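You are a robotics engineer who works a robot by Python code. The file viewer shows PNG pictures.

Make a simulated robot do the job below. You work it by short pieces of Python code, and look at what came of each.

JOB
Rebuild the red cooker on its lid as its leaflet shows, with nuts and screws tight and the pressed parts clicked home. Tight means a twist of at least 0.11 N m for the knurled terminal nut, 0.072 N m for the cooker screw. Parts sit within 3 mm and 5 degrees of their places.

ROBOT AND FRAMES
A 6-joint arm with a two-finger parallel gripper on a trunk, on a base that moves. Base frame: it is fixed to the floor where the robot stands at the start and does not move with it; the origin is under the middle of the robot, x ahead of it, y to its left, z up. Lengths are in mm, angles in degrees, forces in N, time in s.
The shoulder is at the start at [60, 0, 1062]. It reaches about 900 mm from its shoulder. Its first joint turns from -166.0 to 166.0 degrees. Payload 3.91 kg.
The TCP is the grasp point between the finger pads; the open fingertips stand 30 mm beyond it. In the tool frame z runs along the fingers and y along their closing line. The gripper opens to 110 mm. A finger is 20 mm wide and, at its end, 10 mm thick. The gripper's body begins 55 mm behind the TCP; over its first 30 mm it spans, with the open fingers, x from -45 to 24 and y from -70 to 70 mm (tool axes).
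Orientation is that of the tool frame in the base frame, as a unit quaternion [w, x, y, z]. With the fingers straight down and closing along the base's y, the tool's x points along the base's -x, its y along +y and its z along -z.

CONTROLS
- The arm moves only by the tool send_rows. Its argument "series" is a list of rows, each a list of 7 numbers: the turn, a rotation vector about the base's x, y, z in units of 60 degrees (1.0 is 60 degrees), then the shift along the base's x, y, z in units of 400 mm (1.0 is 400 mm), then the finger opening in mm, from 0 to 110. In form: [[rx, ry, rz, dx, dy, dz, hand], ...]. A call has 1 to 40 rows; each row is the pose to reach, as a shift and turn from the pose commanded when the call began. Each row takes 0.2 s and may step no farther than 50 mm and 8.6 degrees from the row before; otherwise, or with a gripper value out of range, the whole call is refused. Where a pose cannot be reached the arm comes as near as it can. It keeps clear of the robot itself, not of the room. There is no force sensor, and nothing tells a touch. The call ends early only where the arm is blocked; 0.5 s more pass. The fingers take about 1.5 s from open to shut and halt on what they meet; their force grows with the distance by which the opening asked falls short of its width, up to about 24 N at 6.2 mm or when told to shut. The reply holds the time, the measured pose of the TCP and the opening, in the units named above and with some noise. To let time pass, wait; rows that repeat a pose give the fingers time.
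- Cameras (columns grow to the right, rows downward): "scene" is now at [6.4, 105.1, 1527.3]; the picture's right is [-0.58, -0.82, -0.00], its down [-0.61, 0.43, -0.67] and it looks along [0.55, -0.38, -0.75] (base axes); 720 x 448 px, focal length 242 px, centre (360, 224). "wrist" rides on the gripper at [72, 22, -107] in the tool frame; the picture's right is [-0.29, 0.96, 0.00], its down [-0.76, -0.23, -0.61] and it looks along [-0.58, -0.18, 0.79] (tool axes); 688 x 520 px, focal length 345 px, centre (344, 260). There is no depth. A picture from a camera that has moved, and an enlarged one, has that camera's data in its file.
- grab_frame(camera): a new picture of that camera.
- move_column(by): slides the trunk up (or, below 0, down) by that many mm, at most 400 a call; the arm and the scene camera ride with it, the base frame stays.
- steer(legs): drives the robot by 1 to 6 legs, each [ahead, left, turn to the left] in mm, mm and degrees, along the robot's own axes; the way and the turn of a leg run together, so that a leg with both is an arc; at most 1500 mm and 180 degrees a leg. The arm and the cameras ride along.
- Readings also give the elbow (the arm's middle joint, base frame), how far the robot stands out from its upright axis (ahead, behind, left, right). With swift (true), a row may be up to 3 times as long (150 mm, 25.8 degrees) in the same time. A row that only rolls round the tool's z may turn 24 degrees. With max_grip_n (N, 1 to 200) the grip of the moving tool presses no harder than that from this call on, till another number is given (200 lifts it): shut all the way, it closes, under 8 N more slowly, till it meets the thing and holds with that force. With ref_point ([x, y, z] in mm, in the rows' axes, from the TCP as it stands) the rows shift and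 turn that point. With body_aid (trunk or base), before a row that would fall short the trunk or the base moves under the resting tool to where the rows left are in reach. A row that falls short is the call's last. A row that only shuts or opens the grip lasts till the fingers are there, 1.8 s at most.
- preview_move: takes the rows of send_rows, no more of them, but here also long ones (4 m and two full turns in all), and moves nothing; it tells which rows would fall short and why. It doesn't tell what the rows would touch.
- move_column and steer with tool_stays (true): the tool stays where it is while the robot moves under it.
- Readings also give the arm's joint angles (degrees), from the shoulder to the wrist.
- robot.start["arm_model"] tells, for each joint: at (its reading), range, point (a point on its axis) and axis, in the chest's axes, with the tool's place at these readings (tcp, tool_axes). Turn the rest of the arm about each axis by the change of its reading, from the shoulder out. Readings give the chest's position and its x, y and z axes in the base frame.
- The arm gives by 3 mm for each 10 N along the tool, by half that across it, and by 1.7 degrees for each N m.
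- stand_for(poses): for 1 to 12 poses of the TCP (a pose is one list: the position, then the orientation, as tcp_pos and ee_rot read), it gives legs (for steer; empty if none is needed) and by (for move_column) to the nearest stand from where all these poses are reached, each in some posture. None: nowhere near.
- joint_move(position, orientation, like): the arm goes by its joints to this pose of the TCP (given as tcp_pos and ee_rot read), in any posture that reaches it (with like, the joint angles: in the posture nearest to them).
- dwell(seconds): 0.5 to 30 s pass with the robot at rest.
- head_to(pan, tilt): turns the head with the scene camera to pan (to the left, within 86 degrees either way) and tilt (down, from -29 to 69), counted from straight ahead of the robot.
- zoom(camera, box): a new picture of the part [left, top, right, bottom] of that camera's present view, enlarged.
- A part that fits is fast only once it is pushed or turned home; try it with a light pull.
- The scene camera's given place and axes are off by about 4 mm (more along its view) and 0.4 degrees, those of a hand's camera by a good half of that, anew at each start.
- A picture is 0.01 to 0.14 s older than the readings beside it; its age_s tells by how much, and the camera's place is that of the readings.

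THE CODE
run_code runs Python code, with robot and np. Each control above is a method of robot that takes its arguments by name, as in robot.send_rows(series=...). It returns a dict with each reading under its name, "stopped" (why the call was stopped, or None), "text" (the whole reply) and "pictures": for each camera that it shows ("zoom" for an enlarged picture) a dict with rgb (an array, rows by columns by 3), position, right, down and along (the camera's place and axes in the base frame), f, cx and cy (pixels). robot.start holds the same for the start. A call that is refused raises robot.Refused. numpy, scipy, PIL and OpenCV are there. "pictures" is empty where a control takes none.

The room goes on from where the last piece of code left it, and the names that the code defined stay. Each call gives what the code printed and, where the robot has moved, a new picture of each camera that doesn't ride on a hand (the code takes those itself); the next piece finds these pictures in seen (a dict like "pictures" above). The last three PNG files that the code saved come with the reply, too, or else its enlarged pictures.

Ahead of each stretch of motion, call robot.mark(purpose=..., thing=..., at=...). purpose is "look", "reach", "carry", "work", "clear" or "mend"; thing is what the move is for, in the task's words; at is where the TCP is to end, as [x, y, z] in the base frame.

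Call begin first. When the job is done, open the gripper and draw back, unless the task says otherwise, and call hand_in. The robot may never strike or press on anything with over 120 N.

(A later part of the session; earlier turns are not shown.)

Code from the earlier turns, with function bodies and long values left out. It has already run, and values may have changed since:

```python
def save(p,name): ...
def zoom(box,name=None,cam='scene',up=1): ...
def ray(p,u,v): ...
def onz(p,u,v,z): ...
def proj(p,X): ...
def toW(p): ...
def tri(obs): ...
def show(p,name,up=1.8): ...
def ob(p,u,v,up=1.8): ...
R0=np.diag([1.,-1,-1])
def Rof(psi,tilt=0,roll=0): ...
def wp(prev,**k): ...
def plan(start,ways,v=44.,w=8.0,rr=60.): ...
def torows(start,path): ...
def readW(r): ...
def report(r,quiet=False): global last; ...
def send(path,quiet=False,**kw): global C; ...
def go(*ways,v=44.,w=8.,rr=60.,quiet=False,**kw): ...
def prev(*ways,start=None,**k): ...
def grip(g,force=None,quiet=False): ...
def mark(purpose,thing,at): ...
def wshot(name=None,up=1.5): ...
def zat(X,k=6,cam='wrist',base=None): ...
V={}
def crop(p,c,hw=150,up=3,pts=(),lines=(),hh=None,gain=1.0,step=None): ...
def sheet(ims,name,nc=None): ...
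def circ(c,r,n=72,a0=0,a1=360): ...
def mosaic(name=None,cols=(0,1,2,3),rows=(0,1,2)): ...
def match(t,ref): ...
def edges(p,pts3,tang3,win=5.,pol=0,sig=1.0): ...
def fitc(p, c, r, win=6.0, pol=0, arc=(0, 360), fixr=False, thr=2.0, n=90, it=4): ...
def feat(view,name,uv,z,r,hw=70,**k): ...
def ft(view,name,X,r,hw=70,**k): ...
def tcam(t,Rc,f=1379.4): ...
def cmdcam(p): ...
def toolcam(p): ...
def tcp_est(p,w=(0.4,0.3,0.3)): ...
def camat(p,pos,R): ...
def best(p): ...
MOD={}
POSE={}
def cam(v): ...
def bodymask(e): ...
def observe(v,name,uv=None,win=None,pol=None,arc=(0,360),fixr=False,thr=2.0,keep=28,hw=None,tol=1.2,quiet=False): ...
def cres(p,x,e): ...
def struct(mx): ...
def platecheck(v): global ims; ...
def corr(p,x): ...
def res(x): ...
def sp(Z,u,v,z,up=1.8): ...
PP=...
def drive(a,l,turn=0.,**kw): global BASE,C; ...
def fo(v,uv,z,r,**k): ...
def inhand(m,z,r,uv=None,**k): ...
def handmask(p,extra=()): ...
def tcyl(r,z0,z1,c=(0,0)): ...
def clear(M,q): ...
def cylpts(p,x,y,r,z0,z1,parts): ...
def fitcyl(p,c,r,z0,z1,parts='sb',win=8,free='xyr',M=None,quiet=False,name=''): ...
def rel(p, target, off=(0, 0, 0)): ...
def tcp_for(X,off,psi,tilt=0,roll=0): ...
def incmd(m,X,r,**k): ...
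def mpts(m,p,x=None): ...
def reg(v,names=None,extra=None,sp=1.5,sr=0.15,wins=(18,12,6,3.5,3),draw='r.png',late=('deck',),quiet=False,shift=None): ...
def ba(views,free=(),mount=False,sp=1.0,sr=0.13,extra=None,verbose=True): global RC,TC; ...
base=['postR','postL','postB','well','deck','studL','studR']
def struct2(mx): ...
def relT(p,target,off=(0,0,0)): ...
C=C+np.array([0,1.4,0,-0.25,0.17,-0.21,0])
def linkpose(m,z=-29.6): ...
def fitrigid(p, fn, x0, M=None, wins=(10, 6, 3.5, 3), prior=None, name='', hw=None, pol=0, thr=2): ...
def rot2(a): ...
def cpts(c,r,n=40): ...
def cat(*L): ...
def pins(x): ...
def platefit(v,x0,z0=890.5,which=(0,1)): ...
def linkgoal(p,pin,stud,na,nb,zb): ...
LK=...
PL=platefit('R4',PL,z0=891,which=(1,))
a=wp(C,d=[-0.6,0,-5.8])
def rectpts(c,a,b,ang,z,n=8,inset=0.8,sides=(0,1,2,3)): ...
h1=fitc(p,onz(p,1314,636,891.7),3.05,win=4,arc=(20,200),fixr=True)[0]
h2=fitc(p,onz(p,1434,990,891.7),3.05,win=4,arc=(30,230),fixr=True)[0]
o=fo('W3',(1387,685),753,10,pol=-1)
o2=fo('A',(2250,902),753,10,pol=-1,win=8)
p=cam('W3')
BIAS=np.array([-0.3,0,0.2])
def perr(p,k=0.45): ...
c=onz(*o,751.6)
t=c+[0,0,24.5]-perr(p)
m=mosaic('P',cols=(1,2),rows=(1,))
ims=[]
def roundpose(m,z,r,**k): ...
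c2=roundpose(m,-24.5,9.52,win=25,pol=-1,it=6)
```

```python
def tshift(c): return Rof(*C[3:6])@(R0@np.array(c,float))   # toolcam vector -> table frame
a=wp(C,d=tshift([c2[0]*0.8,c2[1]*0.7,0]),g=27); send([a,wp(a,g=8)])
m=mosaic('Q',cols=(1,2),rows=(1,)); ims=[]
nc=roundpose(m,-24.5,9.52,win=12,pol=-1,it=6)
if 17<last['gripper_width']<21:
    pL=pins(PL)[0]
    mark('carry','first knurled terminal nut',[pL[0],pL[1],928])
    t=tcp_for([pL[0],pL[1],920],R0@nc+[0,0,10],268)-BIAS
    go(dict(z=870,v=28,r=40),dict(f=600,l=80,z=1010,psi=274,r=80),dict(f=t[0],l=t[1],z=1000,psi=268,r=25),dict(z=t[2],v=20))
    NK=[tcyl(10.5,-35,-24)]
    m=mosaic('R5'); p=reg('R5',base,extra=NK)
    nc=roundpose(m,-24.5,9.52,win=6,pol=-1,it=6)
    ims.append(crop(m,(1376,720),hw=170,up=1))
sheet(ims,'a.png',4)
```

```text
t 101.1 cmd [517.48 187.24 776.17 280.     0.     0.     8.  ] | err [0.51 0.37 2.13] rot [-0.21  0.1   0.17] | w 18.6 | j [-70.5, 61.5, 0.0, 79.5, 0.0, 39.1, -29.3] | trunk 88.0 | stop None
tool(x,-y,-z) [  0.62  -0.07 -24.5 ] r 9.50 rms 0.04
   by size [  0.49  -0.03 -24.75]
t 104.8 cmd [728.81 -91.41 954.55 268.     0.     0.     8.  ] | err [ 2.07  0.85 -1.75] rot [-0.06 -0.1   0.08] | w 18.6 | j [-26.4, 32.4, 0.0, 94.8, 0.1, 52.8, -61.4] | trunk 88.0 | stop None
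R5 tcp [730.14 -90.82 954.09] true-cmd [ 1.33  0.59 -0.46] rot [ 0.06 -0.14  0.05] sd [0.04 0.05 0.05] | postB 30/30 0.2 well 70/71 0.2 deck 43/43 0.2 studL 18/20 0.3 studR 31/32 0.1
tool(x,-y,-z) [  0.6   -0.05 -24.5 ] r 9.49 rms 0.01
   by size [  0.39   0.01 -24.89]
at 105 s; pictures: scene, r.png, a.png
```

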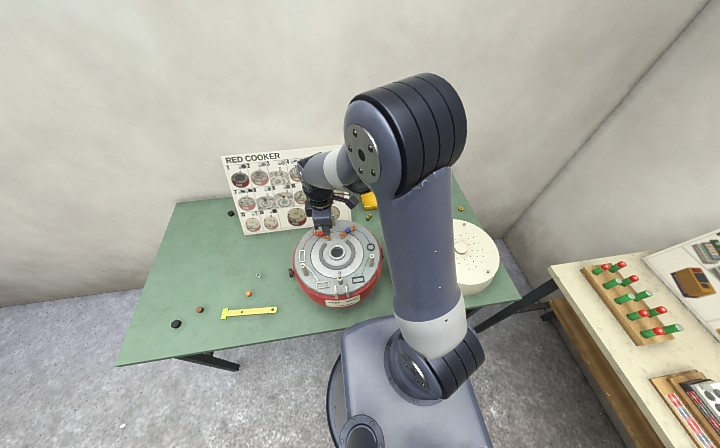

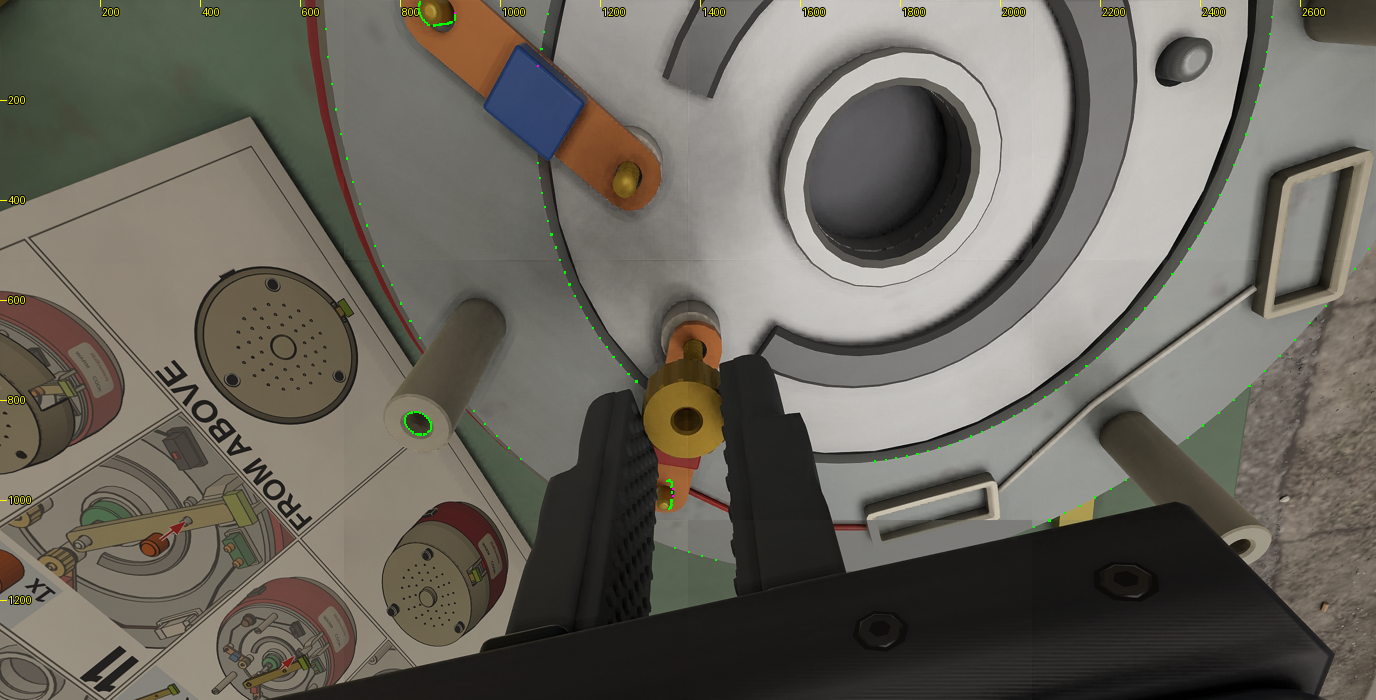

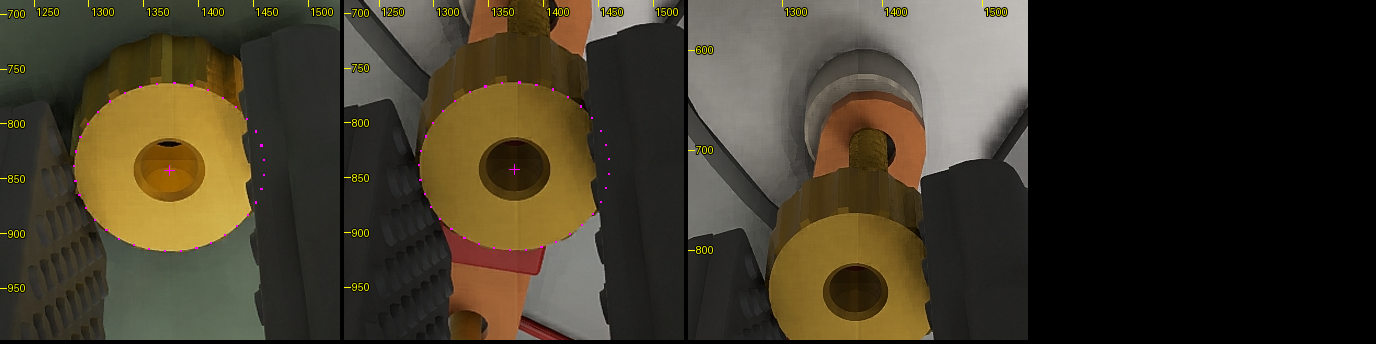

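```python
for n in('studL','studR'): MOD[n]['x'][3]=892.5; MOD[n]['parts']='st'
ims=[]
PL=platefit('R5',PL,z0=893); pL=pins(PL)[0]
nb_=np.array([0.45,0,34.8])
t=np.r_[pL,909.2]-p['R']@nb_-perr(p)
go(dict(p=t),v=8)
m=mosaic('S5'); p=reg('S5',base,extra=NK)
d=relT(p,[pL[0],pL[1],906.6],nb_); print(d)
ims.append(crop(m,(1376,720),hw=170,up=2)); sheet(ims,'a.png',2)
```

```text
plate [ 672.64 -114.25    0.6 ] inl 117/119 med 0.26
[array([728.31, -91.71]), array([ 728.77, -135.61])]
t 105.6 cmd [727.8  -91.57 944.1  268.     0.     0.     8.  ] | err [0.56 1.53 1.  ] rot [-0.06 -0.1   0.08] | w 18.6 | j [-26.5, 33.2, 0.0, 95.5, 0.1, 51.2, -61.3] | trunk 88.0 | stop None
S5 tcp [728.63 -90.48 944.77] true-cmd [0.83 1.09 0.67] rot [ 0.07 -0.15  0.05] sd [0.03 0.04 0.04] | postB 30/30 0.2 well 68/68 0.2 deck 38/38 0.2 studL 15/16 0.2 studR 28/28 0.2
[-0.4  -0.83 -3.37]
at 106 s; pictures: scene, r.png, a.png
```

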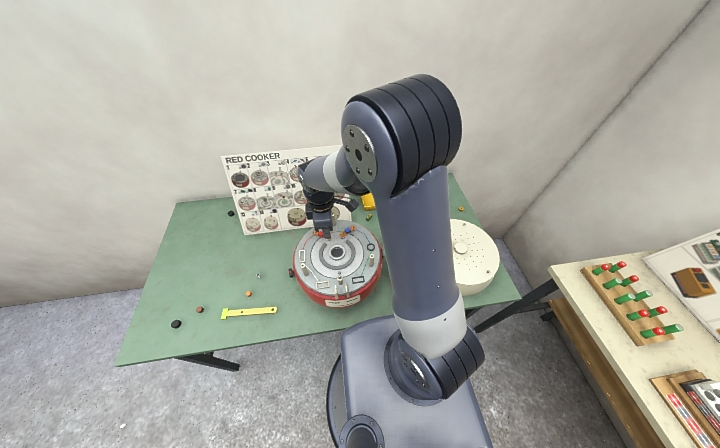

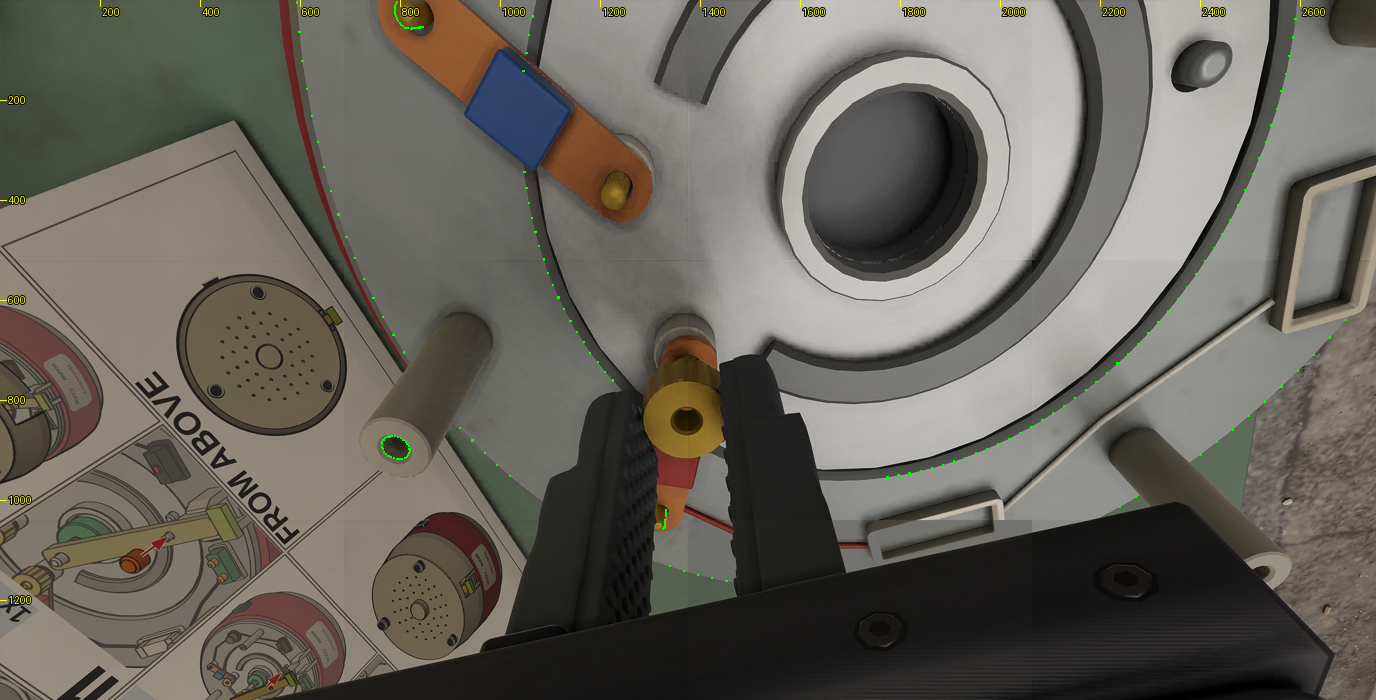

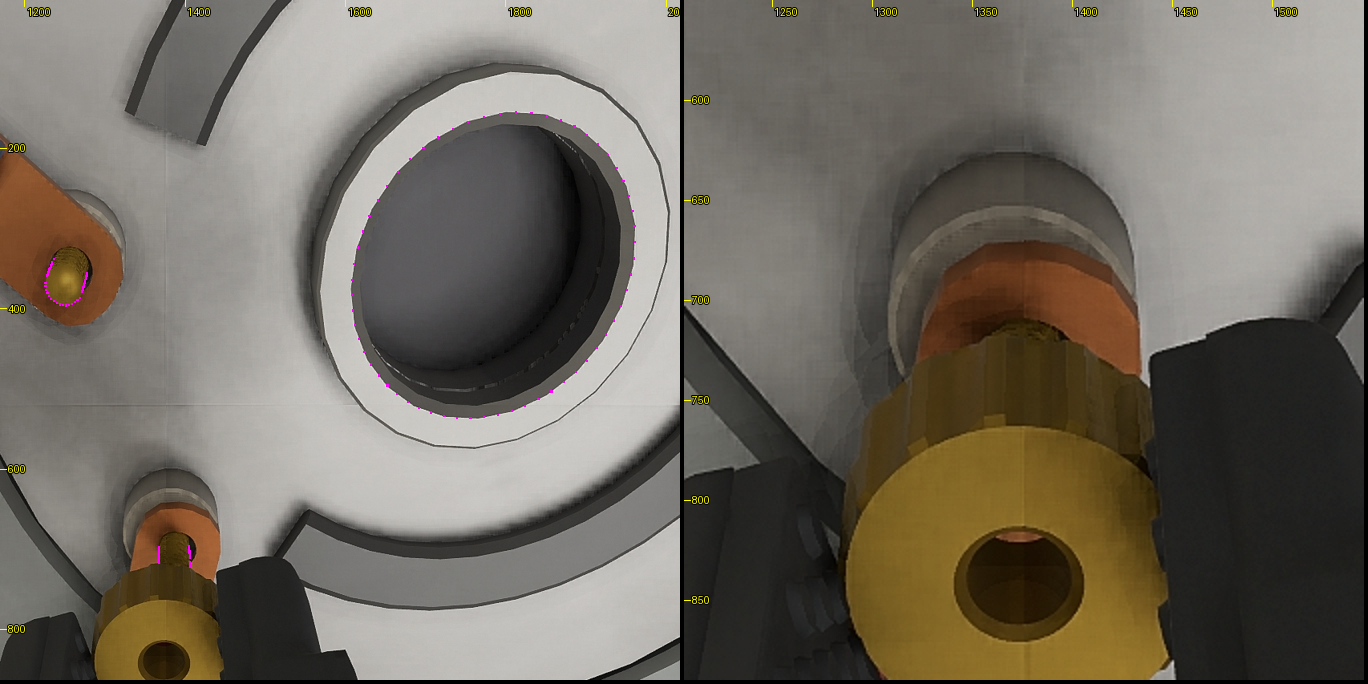

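```python
def nutcheck(v='T9',draw='r.png',extra=None):
    global nc
    m=mosaic(v); p=reg(v,base,extra=NK,draw=draw,sp=2.5)
    nc=roundpose(m,-24.8,9.52,win=12,pol=-1,it=6); top=p['tcp']+p['R']@(R0@nc); print('nut top',top,'tips z %.2f'%(p['tcp'][2]-30)); return p,top
ims=[]
go(dict(d=[d[0]*0.8,d[1]*0.7,-2],r=1),dict(d=[0,0,-7]),v=3.5)
p,top=nutcheck()
if p['tcp'][2]-C[2]<1.6:
    go(dict(d=[0,0,-5]),v=3)
    p,top=nutcheck()
sheet(ims,'a.png',4)
```

```text
t 106.9 cmd [727.49 -92.15 935.1  268.     0.     0.     8.  ] | err [ 2.5   0.46 -1.7 ] rot [0.16 0.04 0.02] | w 18.6 | j [-26.3, 34.2, 0.0, 96.1, 0.1, 49.6, -61.5] | trunk 88.0 | stop None
T9 tcp [728.35 -92.22 934.49] true-cmd [ 0.86 -0.08 -0.6 ] rot [ 0.08 -0.1   0.07] sd [0.03 0.03 0.03] | postB 30/30 0.2 well 70/70 0.2 deck 32/32 0.3 studL 14/15 0.2 studR 41/42 0.5
tool(x,-y,-z) [  0.43   0.04 -24.8 ] r 9.52 rms 0.34
   by size [  0.45   0.03 -24.76]
nut top [728.4  -92.64 909.73] tips z 904.49
t 107.8 cmd [727.49 -92.15 930.1  268.     0.     0.     8.  ] | err [ 0.85  0.63 -0.3 ] rot [ 0.1  -0.06  0.08] | w 18.6 | j [-26.3, 34.7, 0.0, 96.3, 0.1, 49.0, -61.5] | trunk 88.0 | stop None
T9 tcp [727.96 -92.24 930.58] true-cmd [ 0.47 -0.09  0.49] rot [ 0.09 -0.07  0.09] sd [0.03 0.03 0.03] | postB 30/30 0.2 well 68/68 0.2 deck 31/31 0.3 studL 14/15 0.2 studR 41/42 0.5
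tool(x,-y,-z) [  0.41   0.02 -24.8 ] r 9.51 rms 0.04
   by size [  0.36   0.04 -24.9 ]
nut top [728.01 -92.56 905.69] tips z 900.58
at 108 s; pictures: scene, r.png, a.png
```

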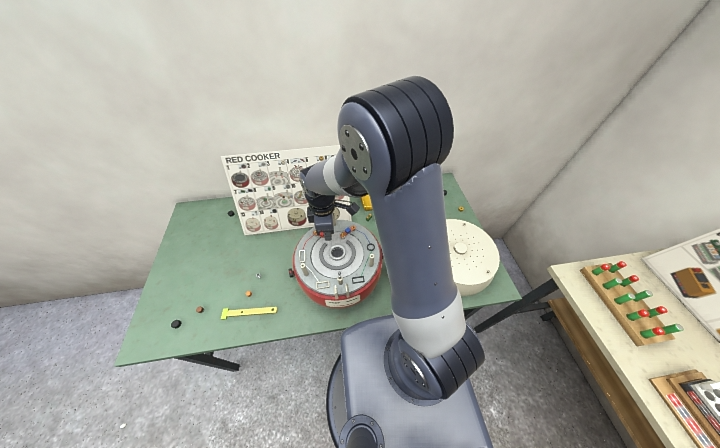

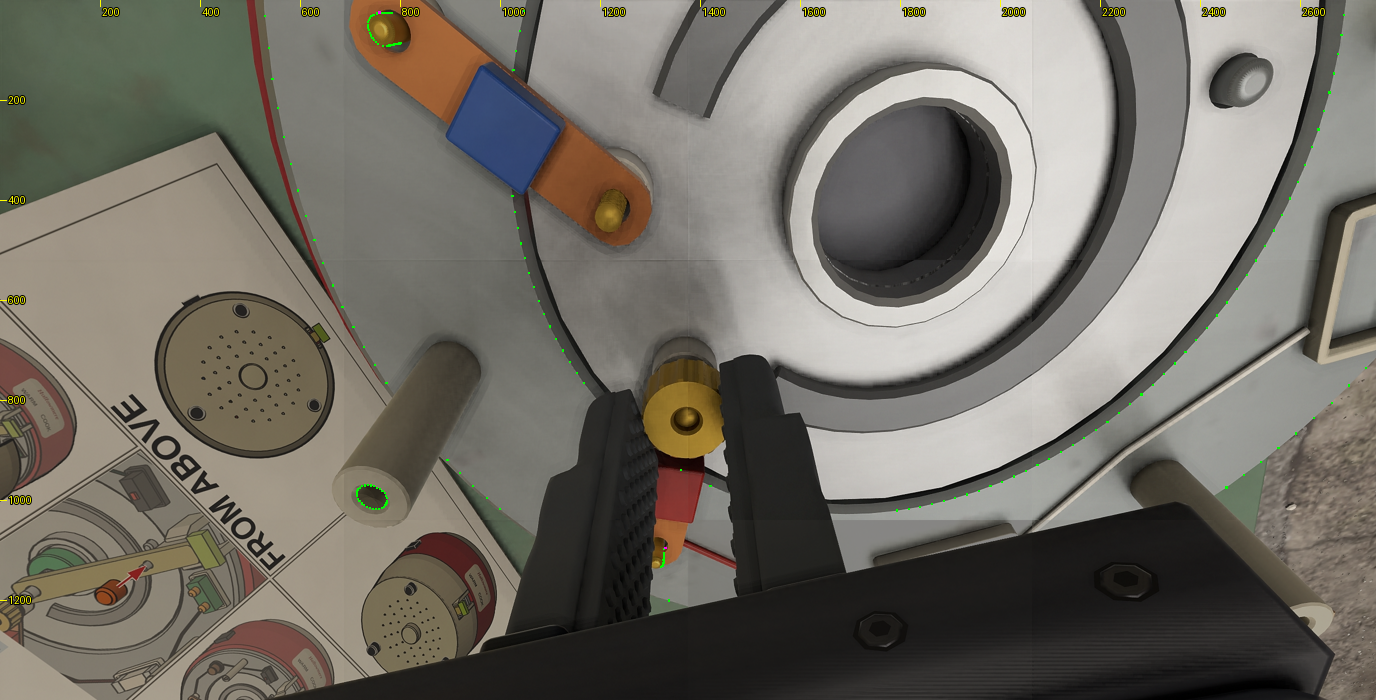

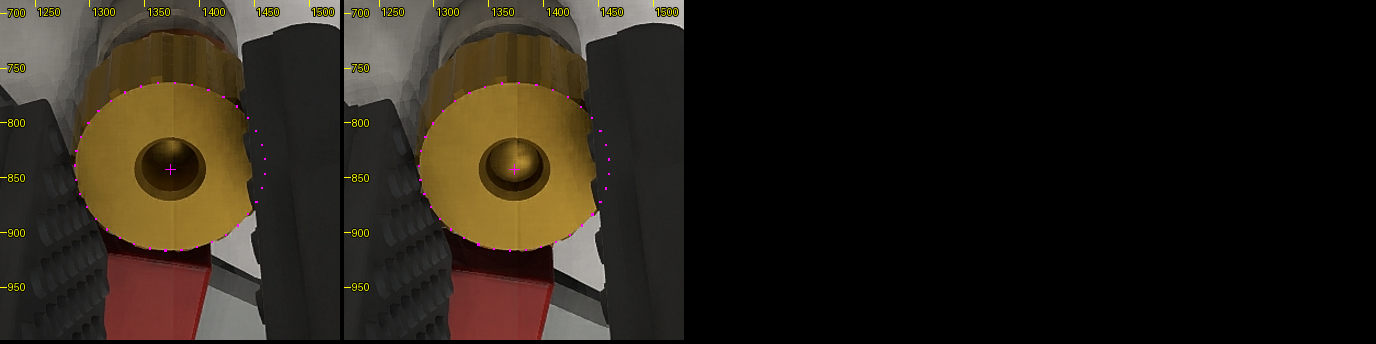

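```python
ims=[]
go(dict(d=[0.2,0.4,-4.6]),v=3)
p,top=nutcheck()
ims.append(crop(p,(1376,800),hw=170,up=2))
sheet(ims,'a.png',4)
```

```text
t 108.8 cmd [727.69 -91.75 925.5  268.     0.     0.     8.  ] | err [0.65 0.23 4.2 ] rot [ 0.04 -0.16  0.08] | w 18.6 | j [-26.4, 34.8, 0.0, 96.1, 0.0, 48.9, -61.4] | trunk 88.0 | stop None
T9 tcp [727.93 -92.21 930.54] true-cmd [ 0.24 -0.46  5.04] rot [ 0.06 -0.18  0.06] sd [0.03 0.03 0.03] | postB 30/30 0.2 well 68/70 0.2 deck 27/28 0.3 studL 16/17 0.2 studR 41/42 0.5
tool(x,-y,-z) [  0.41   0.01 -24.8 ] r 9.51 rms 0.08
   by size [  0.32   0.04 -24.95]
nut top [728.03 -92.51 905.58] tips z 900.54
at 109 s; pictures: scene, r.png
```

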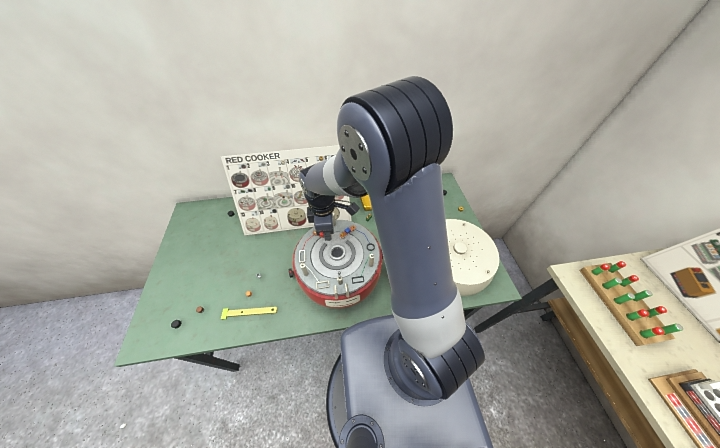

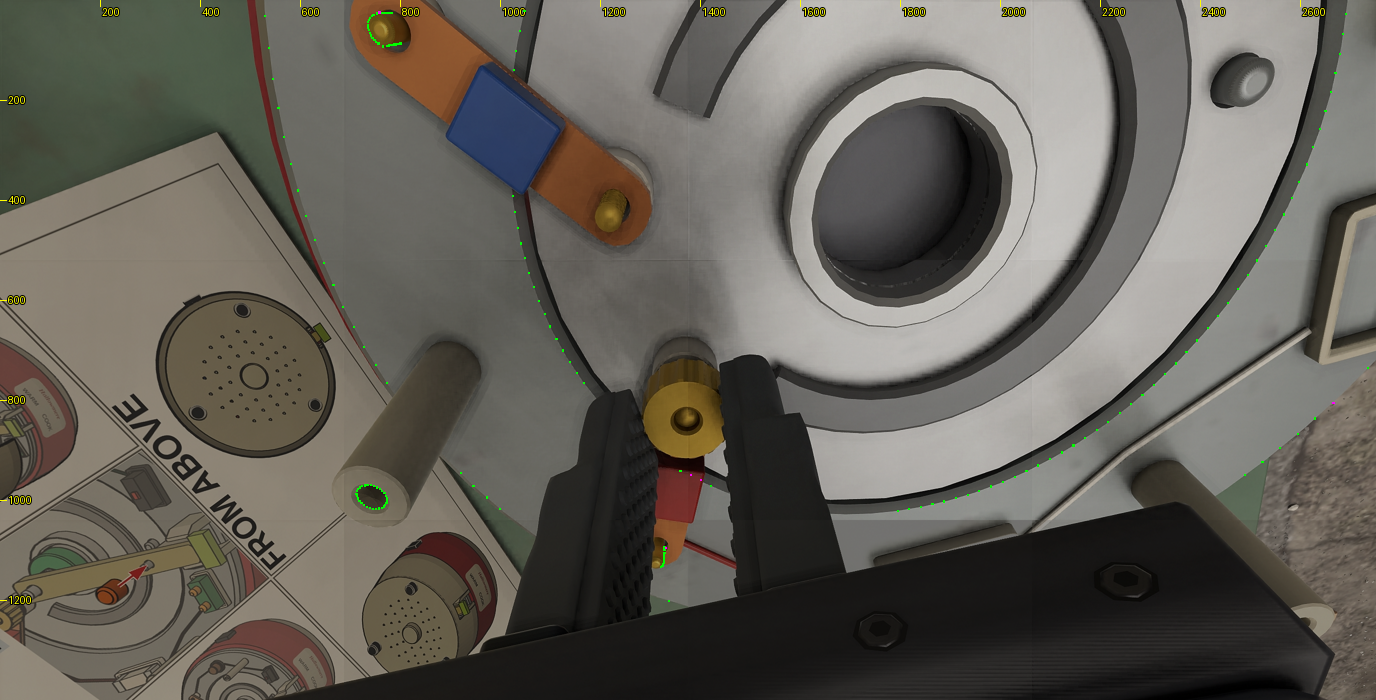

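```python
ims=[]
mark('work','first knurled terminal nut',[728,-92,927])
go(dict(psi=213,z=927.8,f=727.9,l=-92.1),w=14)
p,top=nutcheck()
ims.append(crop(p,(1376,800),hw=170,up=1))
sheet(ims,'a.png',4)
```

```text
t 110.4 cmd [727.9 -92.1 927.8 213.    0.    0.    8. ] | err [0.79 0.32 1.8 ] rot [ 0.06 -0.1   0.31] | w 18.6 | j [-26.2, 34.7, 0.0, 96.3, 0.1, 48.8, -6.8] | trunk 88.0 | stop None
T9 tcp [728.62 -92.56 930.29] true-cmd [ 0.72 -0.46  2.49] rot [ 0.02 -0.08  0.27] sd [0.23 0.1  0.12] | well 61/61 0.2 deck 54/54 0.5 studR 37/38 0.4
tool(x,-y,-z) [  0.35   0.06 -24.8 ] r 9.52 rms 0.39
   by size [  0.35   0.06 -24.81]
nut top [728.4  -92.79 905.47] tips z 900.29
at 110 s; pictures: scene, r.png, a.png
```

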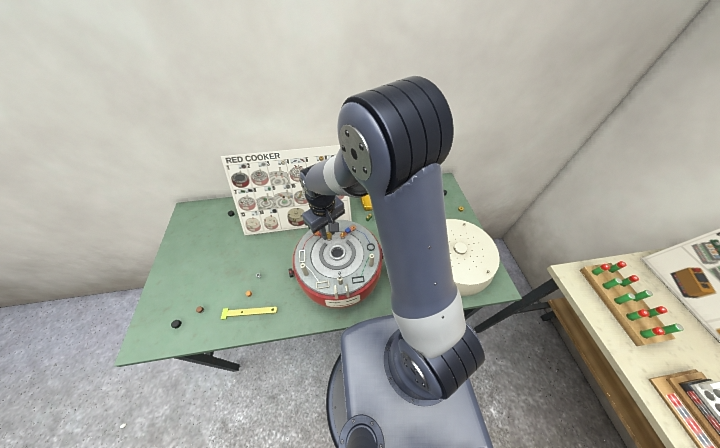

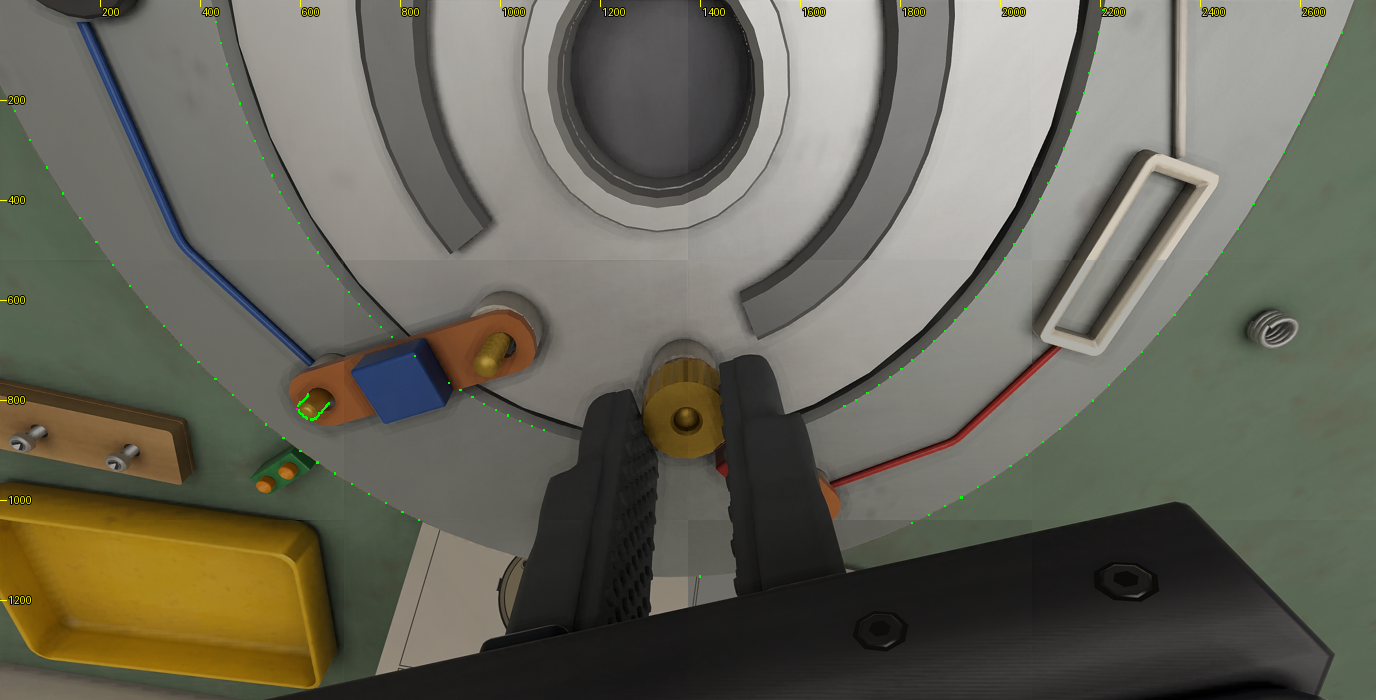

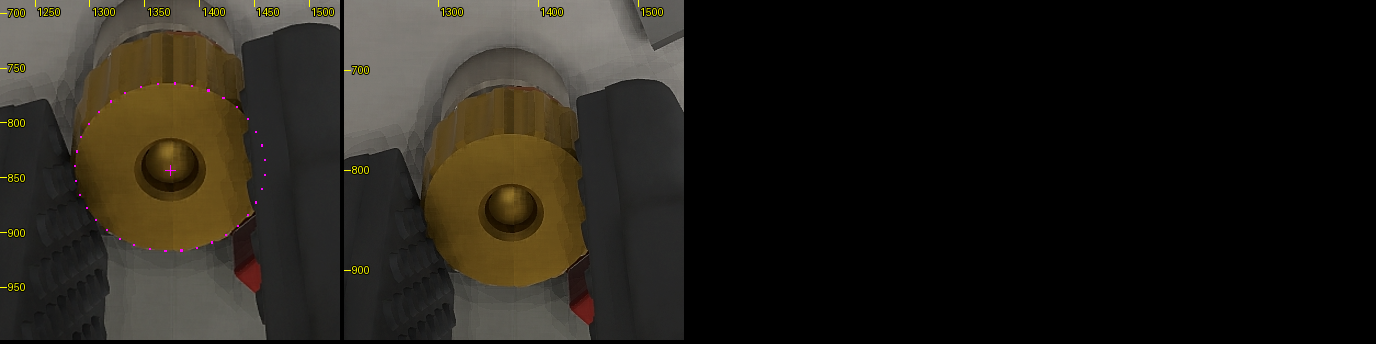

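```python
ims=[]
send([wp(C,z=930.2),wp(C,z=930.2,g=28)])
go(dict(z=933,r=0.1),dict(psi=250,z=933,f=727.6,l=-91.9,r=0.1),dict(psi=371,z=932.3),w=22,v=5)
p,top=nutcheck()
ims.append(crop(p,(1376,800),hw=170,up=1))
sheet(ims,'a.png',4)
```

```text
t 111.0 cmd [727.9 -92.1 930.2 213.    0.    0.   28. ] | err [ 0.13 -1.25 -0.5 ] rot [ 0.06 -0.1   0.19] | w 28.4 | j [-26.3, 34.7, 0.0, 96.5, 0.0, 48.7, -6.6] | trunk 88.0 | stop None
t 113.5 cmd [727.6 -91.9 932.3 371.    0.    0.   28. ] | err [-0.2   0.02 -0.4 ] rot [-0.04  0.11  0.13] | w 28.4 | j [-26.4, 34.6, 0.0, 96.2, -0.1, 49.4, -164.4] | trunk 88.0 | stop None
T9 tcp [727.37 -92.31 931.42] true-cmd [-0.23 -0.41 -0.88] rot [-0.08  0.16  0.16] sd [0.02 0.02 0.04] | postB 30/30 0.3 well 57/57 0.2 deck 79/79 0.5 studL 37/39 0.2 studR 40/41 0.3
tool(x,-y,-z) [  0.78  -0.68 -24.8 ] r 9.42 rms 0.36
   by size [  0.02  -0.46 -26.23]
nut top [727.41 -92.79 905.2 ] tips z 901.42
at 113 s; pictures: scene, r.png, a.png
```

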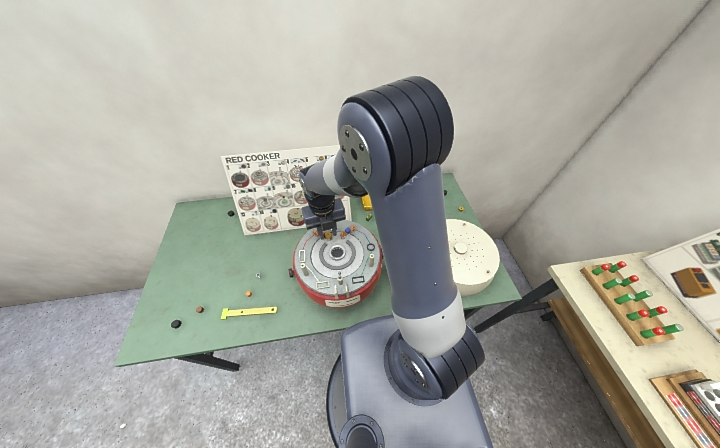

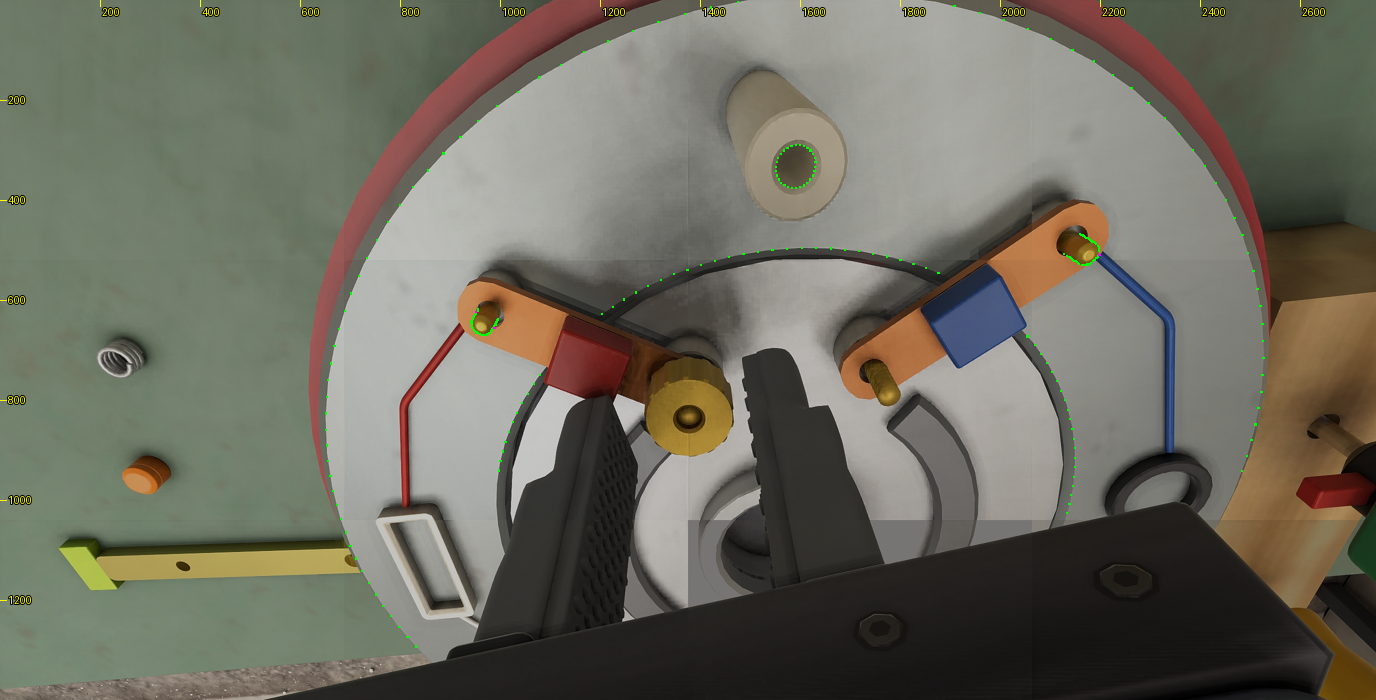

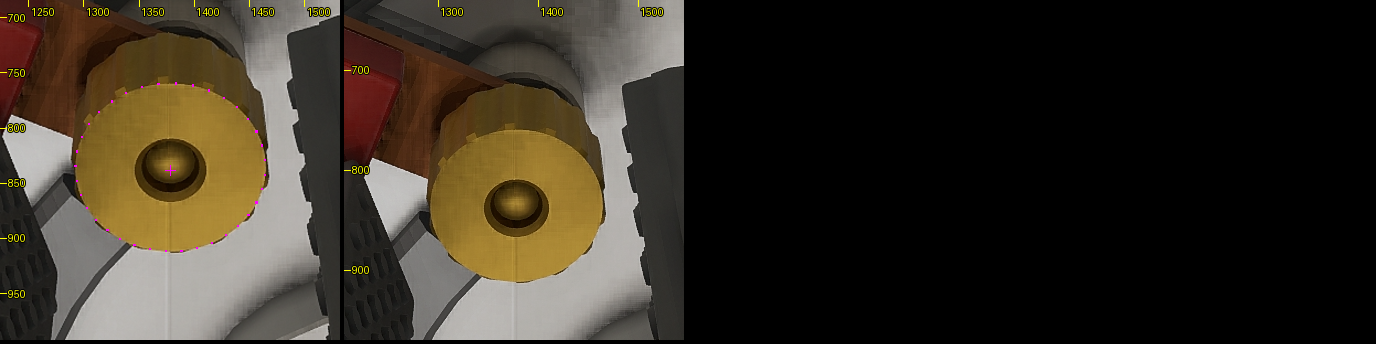

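```python
V['T10']=V['T9']; POSE['T10']=POSE['T9']
sheet([crop(cam(v),[741,-155,899.5],130,2.6,step=20) for v in('S5','T10')],'a.png',2)
```

```text
at 113 s; pictures: a.png
```

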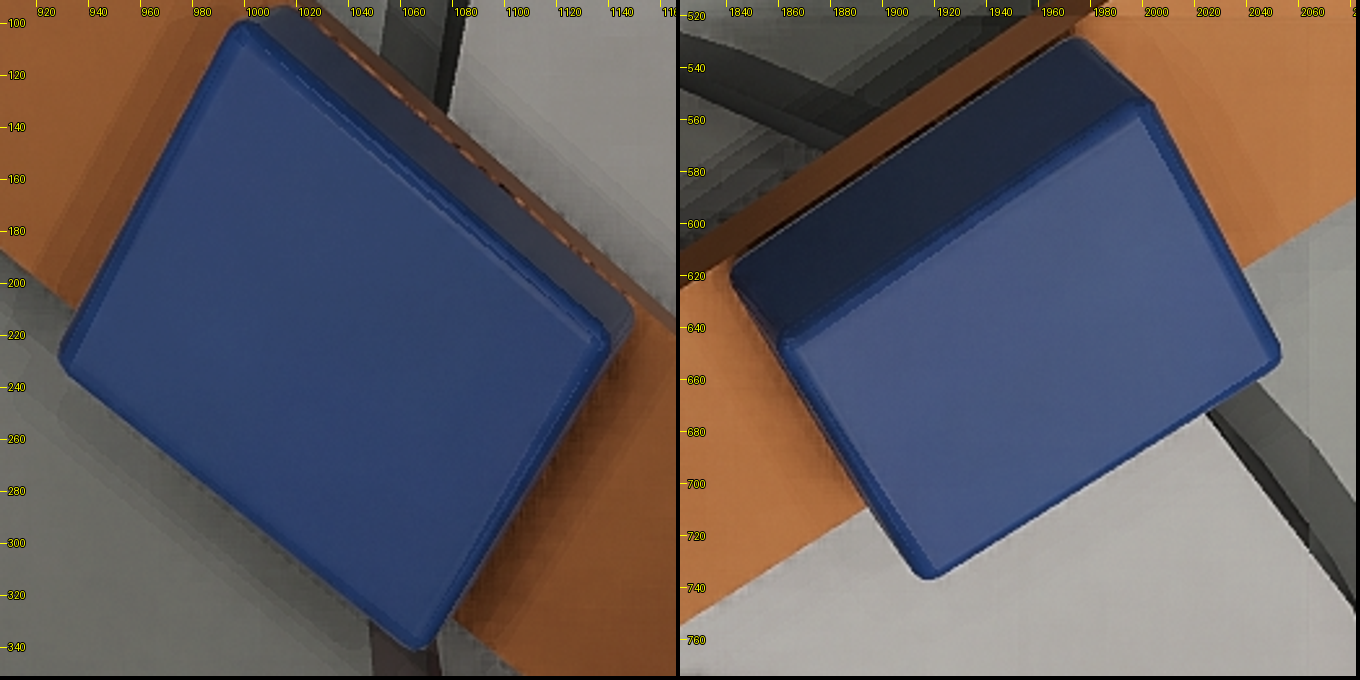

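```python
ims=[]
a=wp(C,z=932.7,l=-92.1,g=24); send([a,wp(a,g=8)],max_grip_n=15)
p,top=nutcheck(draw=None)
go(dict(psi=41,z=931.9),w=20)
p,top=nutcheck()
ims.append(crop(p,(1376,800),hw=170,up=1))
sheet(ims,'a.png',4)
```

```text
t 115.0 cmd [727.6 -92.1 932.7 371.    0.    0.    8. ] | err [ 0.65 -0.36 -0.7 ] rot [-0.15  0.07  0.26] | w 19.0 | j [-26.4, 34.5, 0.0, 96.2, -0.2, 49.5, -164.3] | trunk 88.0 | stop None
T9 tcp [727.61 -92.46 932.31] true-cmd [ 0.01 -0.36 -0.39] rot [-0.16  0.13  0.18] sd [0.02 0.02 0.04] | postB 30/30 0.3 well 63/63 0.2 deck 81/81 0.5 studL 38/39 0.2 studR 40/41 0.3
tool(x,-y,-z) [  0.52  -0.17 -24.8 ] r 9.34 rms 0.38
   by size [ -0.87   0.25 -27.39]
nut top [726.65 -92.46 904.92] tips z 902.31
t 119.2 cmd [727.6 -92.1 931.9  41.    0.    0.    8. ] | err [0.69 0.45 1.3 ] rot [0.13 0.22 0.01] | w 19.0 | j [-26.4, 34.6, 0.0, 96.1, 0.1, 49.4, 165.6] | trunk 88.0 | stop None
T9 tcp [727.85 -92.2  931.68] true-cmd [ 0.25 -0.1  -0.22] rot [-0.01  0.26  0.03] sd [0.02 0.02 0.04] | postB 30/30 0.3 well 81/81 0.2 deck 78/79 0.3 studL 34/37 0.2 studR 40/40 0.2
tool(x,-y,-z) [  0.2   -0.25 -24.8 ] r 9.64 rms 0.71
   by size [  1.07  -0.51 -23.18]
nut top [728.88 -91.89 908.5 ] tips z 901.68
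at 119 s; pictures: scene, r.png, a.png
```

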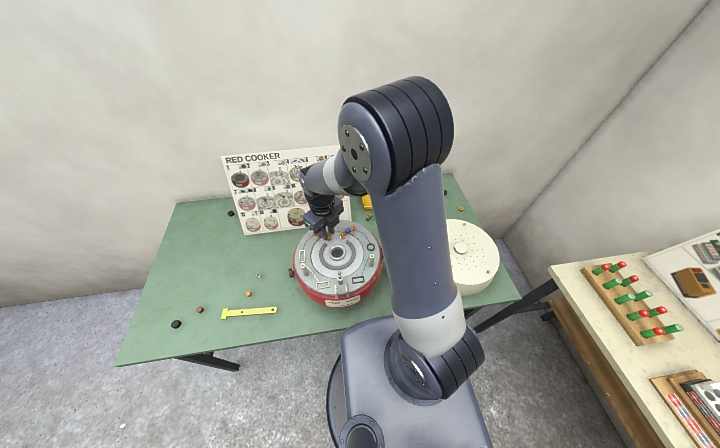

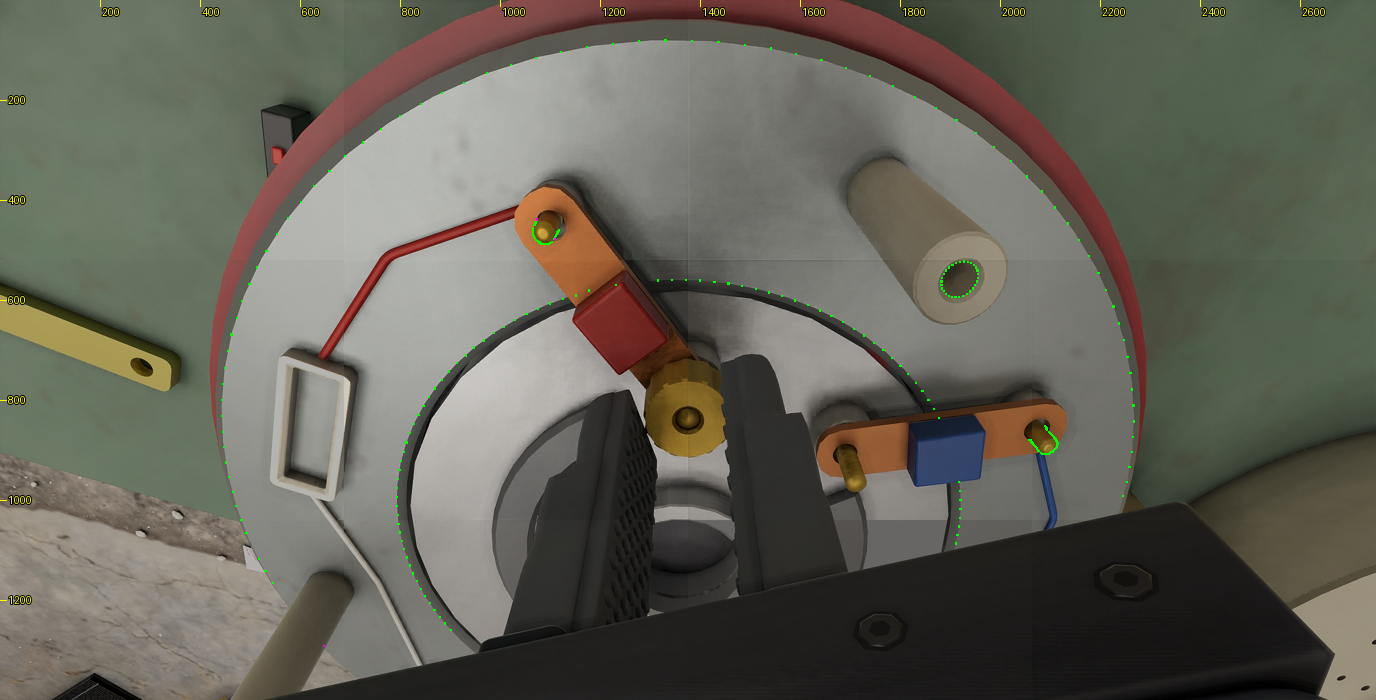

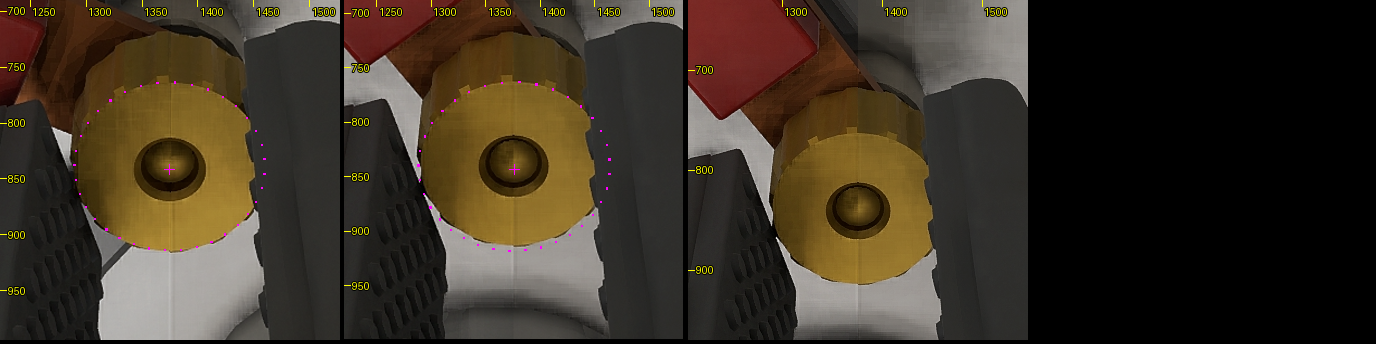

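```python
def nutz(v,i,zg,quiet=False):
    global PL
    p=cam(v); M=handmask(V[v]); n0=len(ims)
    other=1-i
    def fn(x):
        q=pins(x)[i]; L=[cpts([x[0],x[1],889.4],19.92,60),cpts([q[0],q[1],x[3]],3.59,30),cpts([q[0],q[1],x[3]],9.52,50)]
        if other not in NUTON: L.append(cylpts(p,*pins(x)[other],2.47,894,904.2,'st'))
        else: L+= [cpts([*pins(x)[other],NUTON[other]],9.52,50)]
        return cat(*L)
    x=fitrigid(p,fn,np.r_[PL,zg],M,wins=(7,5,3,2.5),prior=[2,2,2,3],name='plate+nut z',hw=400); PL=x[:3]; return x[3]
NUTON={}
ims=[]
for v,zg in(('T10',905.3),('T9',904.5)): nutz(v,0,zg); print(pins(PL)[0])
sheet(ims,'a.png',2)
```

```text
plate+nut z [ 672.03 -114.96    0.16  906.12] inl 135/139 med 0.24
[727.87 -92.85]
plate+nut z [ 671.49 -113.95   -0.49  905.44] inl 63/66 med 0.25
[727.58 -92.48]
at 119 s; pictures: a.png
```

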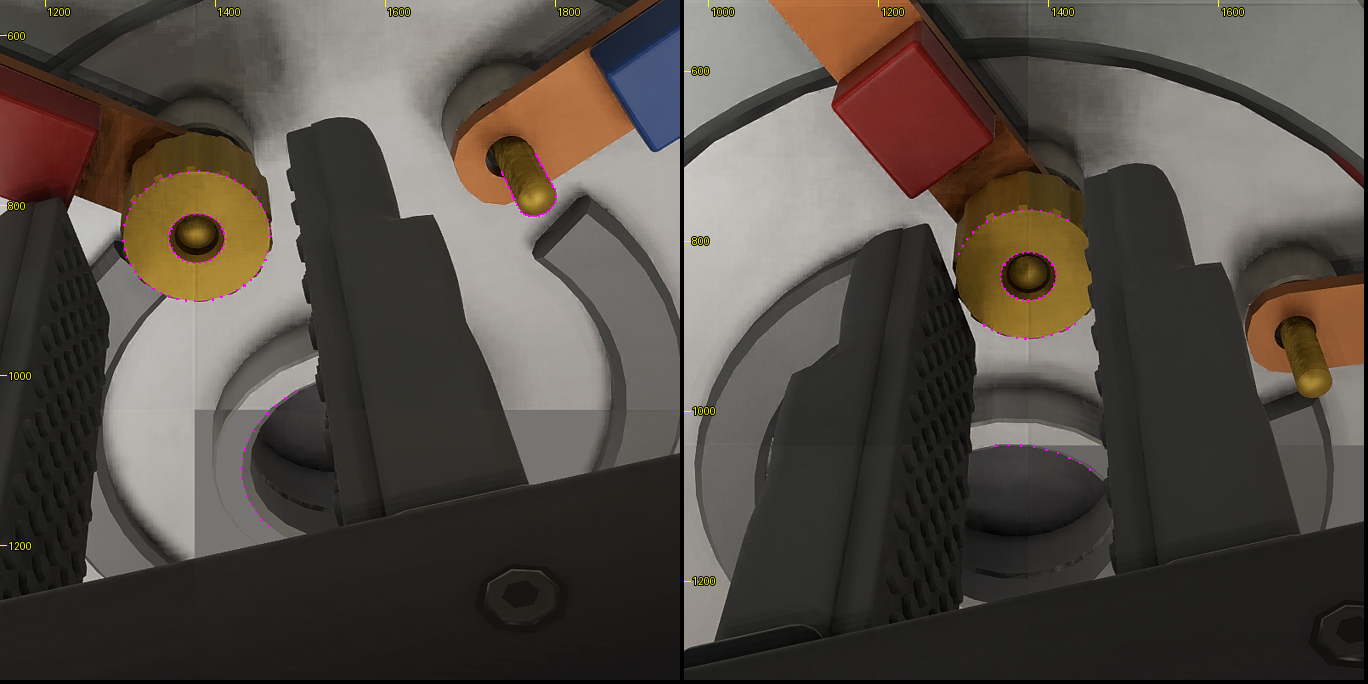

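```python
V['T11']=V['T9']; POSE['T11']=POSE['T9']
sheet([crop(V[v],(1376,838),45,7,gain=1.5,step=10) for v in('T10','T11')],'a.png',2)
```

```text
at 119 s; pictures: a.png
```

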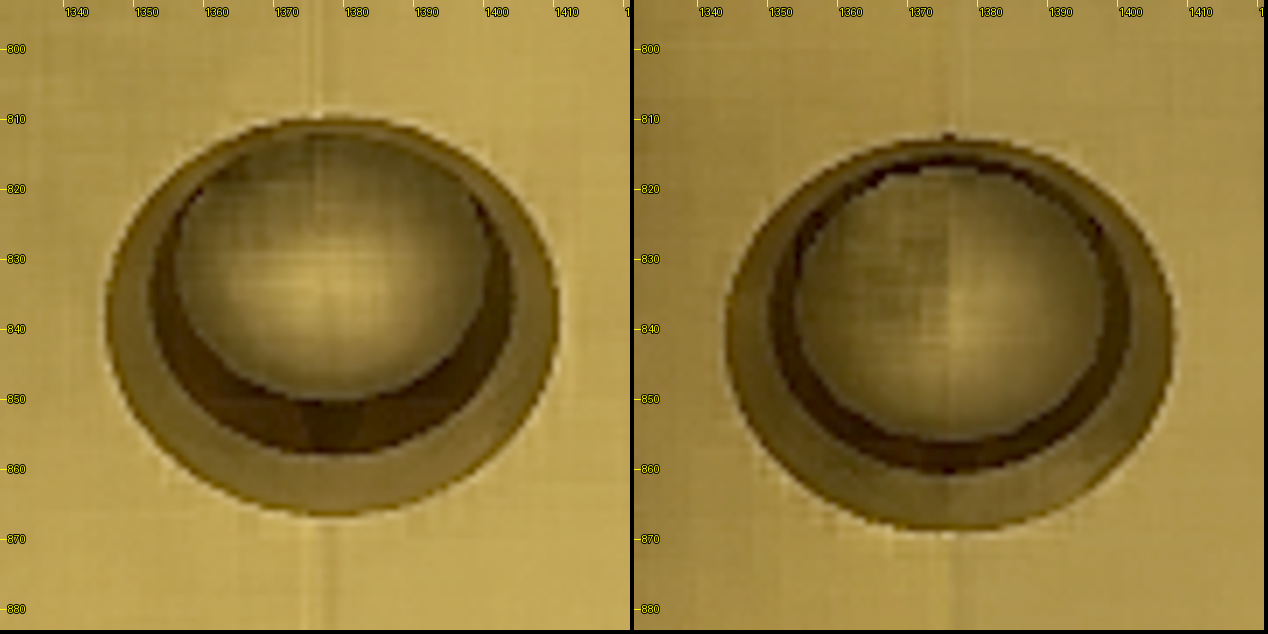

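```python
def nutgap(v):
    # height of the nut's top from the pin's dome and the hole's rim in one picture
    q=toolcam(V[v]); p=cam(v); n0=len(ims)
    c,r,rms,e=fitc(q,np.array([0,0,-27.]),3.55,win=6,pol=1,it=5)
    return proj(q,c),r,rms
def stroke(nt,lo,hi,cen,force=15,low=900.9):
    # one turning stroke; nt: nut top now
    tip=max(low+0.75,nt-3.3)
    send([wp(C,g=27)],quiet=True)
    go(dict(psi=C[3]+22,z=tip+30+0.9,r=0.1),dict(psi=hi,z=tip+30+0.3,f=cen[0],l=cen[1]),w=22,v=5,quiet=True)
    m=mosaic('T9'); p=reg('T9',base,extra=NK,draw=None,sp=2.5,quiet=True); z=p['tcp'][2]-30
    ims.append(crop(m,(1376,838),70,2.4,gain=1.5,step=20))
    dz=tip-z if (z<tip-0.35 or z>tip+0.7) else 0
    a=wp(C,d=[0,0,dz],g=23.5); send([a,wp(a,g=8)],max_grip_n=force,quiet=True)
    m=mosaic('T9'); p=reg('T9',base,extra=NK,draw=None,sp=2.5,quiet=True); z2=p['tcp'][2]-30
    print('tips before %.2f, gripped %.2f'%(z,z2),'w',last['gripper_width'],'tcp',p['tcp'],'cmd',C[:3])
    if z2<low+0.15 or not 18<last['gripper_width']<20.5: print('not turning'); return False
    go(dict(psi=lo,z=C[2]-0.73),w=20,quiet=True)
    m=mosaic('T9'); p=reg('T9',base,extra=NK,draw=None,sp=2.5)
    ims.append(crop(m,(1376,838),70,2.4,gain=1.5,step=20)); print('w',last['gripper_width']); return True
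ims=[]
ok=stroke(905.2,41,371,(727.6,-92.0))
if ok: ok=stroke(904.45,41,371,(727.6,-92.0))
sheet(ims,'a.png',4)
```

```text
tips before 901.51, gripped 901.66 w 18.6 tcp [726.78 -92.46 931.66] cmd [727.6  -92.   932.59]
T9 tcp [728.06 -92.7  932.95] true-cmd [ 0.46 -0.7   1.09] rot [-0.14  0.33  0.02] sd [0.02 0.02 0.04] | postB 30/30 0.3 well 79/79 0.2 deck 82/82 0.5 studL 38/39 0.3 studR 43/43 0.3
w 19.0
tips before 901.62, gripped 901.37 w 18.8 tcp [727.76 -92.25 931.37] cmd [727.6  -92.   931.95]
T9 tcp [728.2  -92.45 931.56] true-cmd [ 0.6  -0.45  0.34] rot [-0.28  0.11  0.1 ] sd [0.02 0.02 0.04] | postB 30/30 0.2 well 82/82 0.2 deck 81/81 0.5 studL 37/42 0.5 studR 43/43 0.3
w 19.1
at 140 s; pictures: scene, a.png
```

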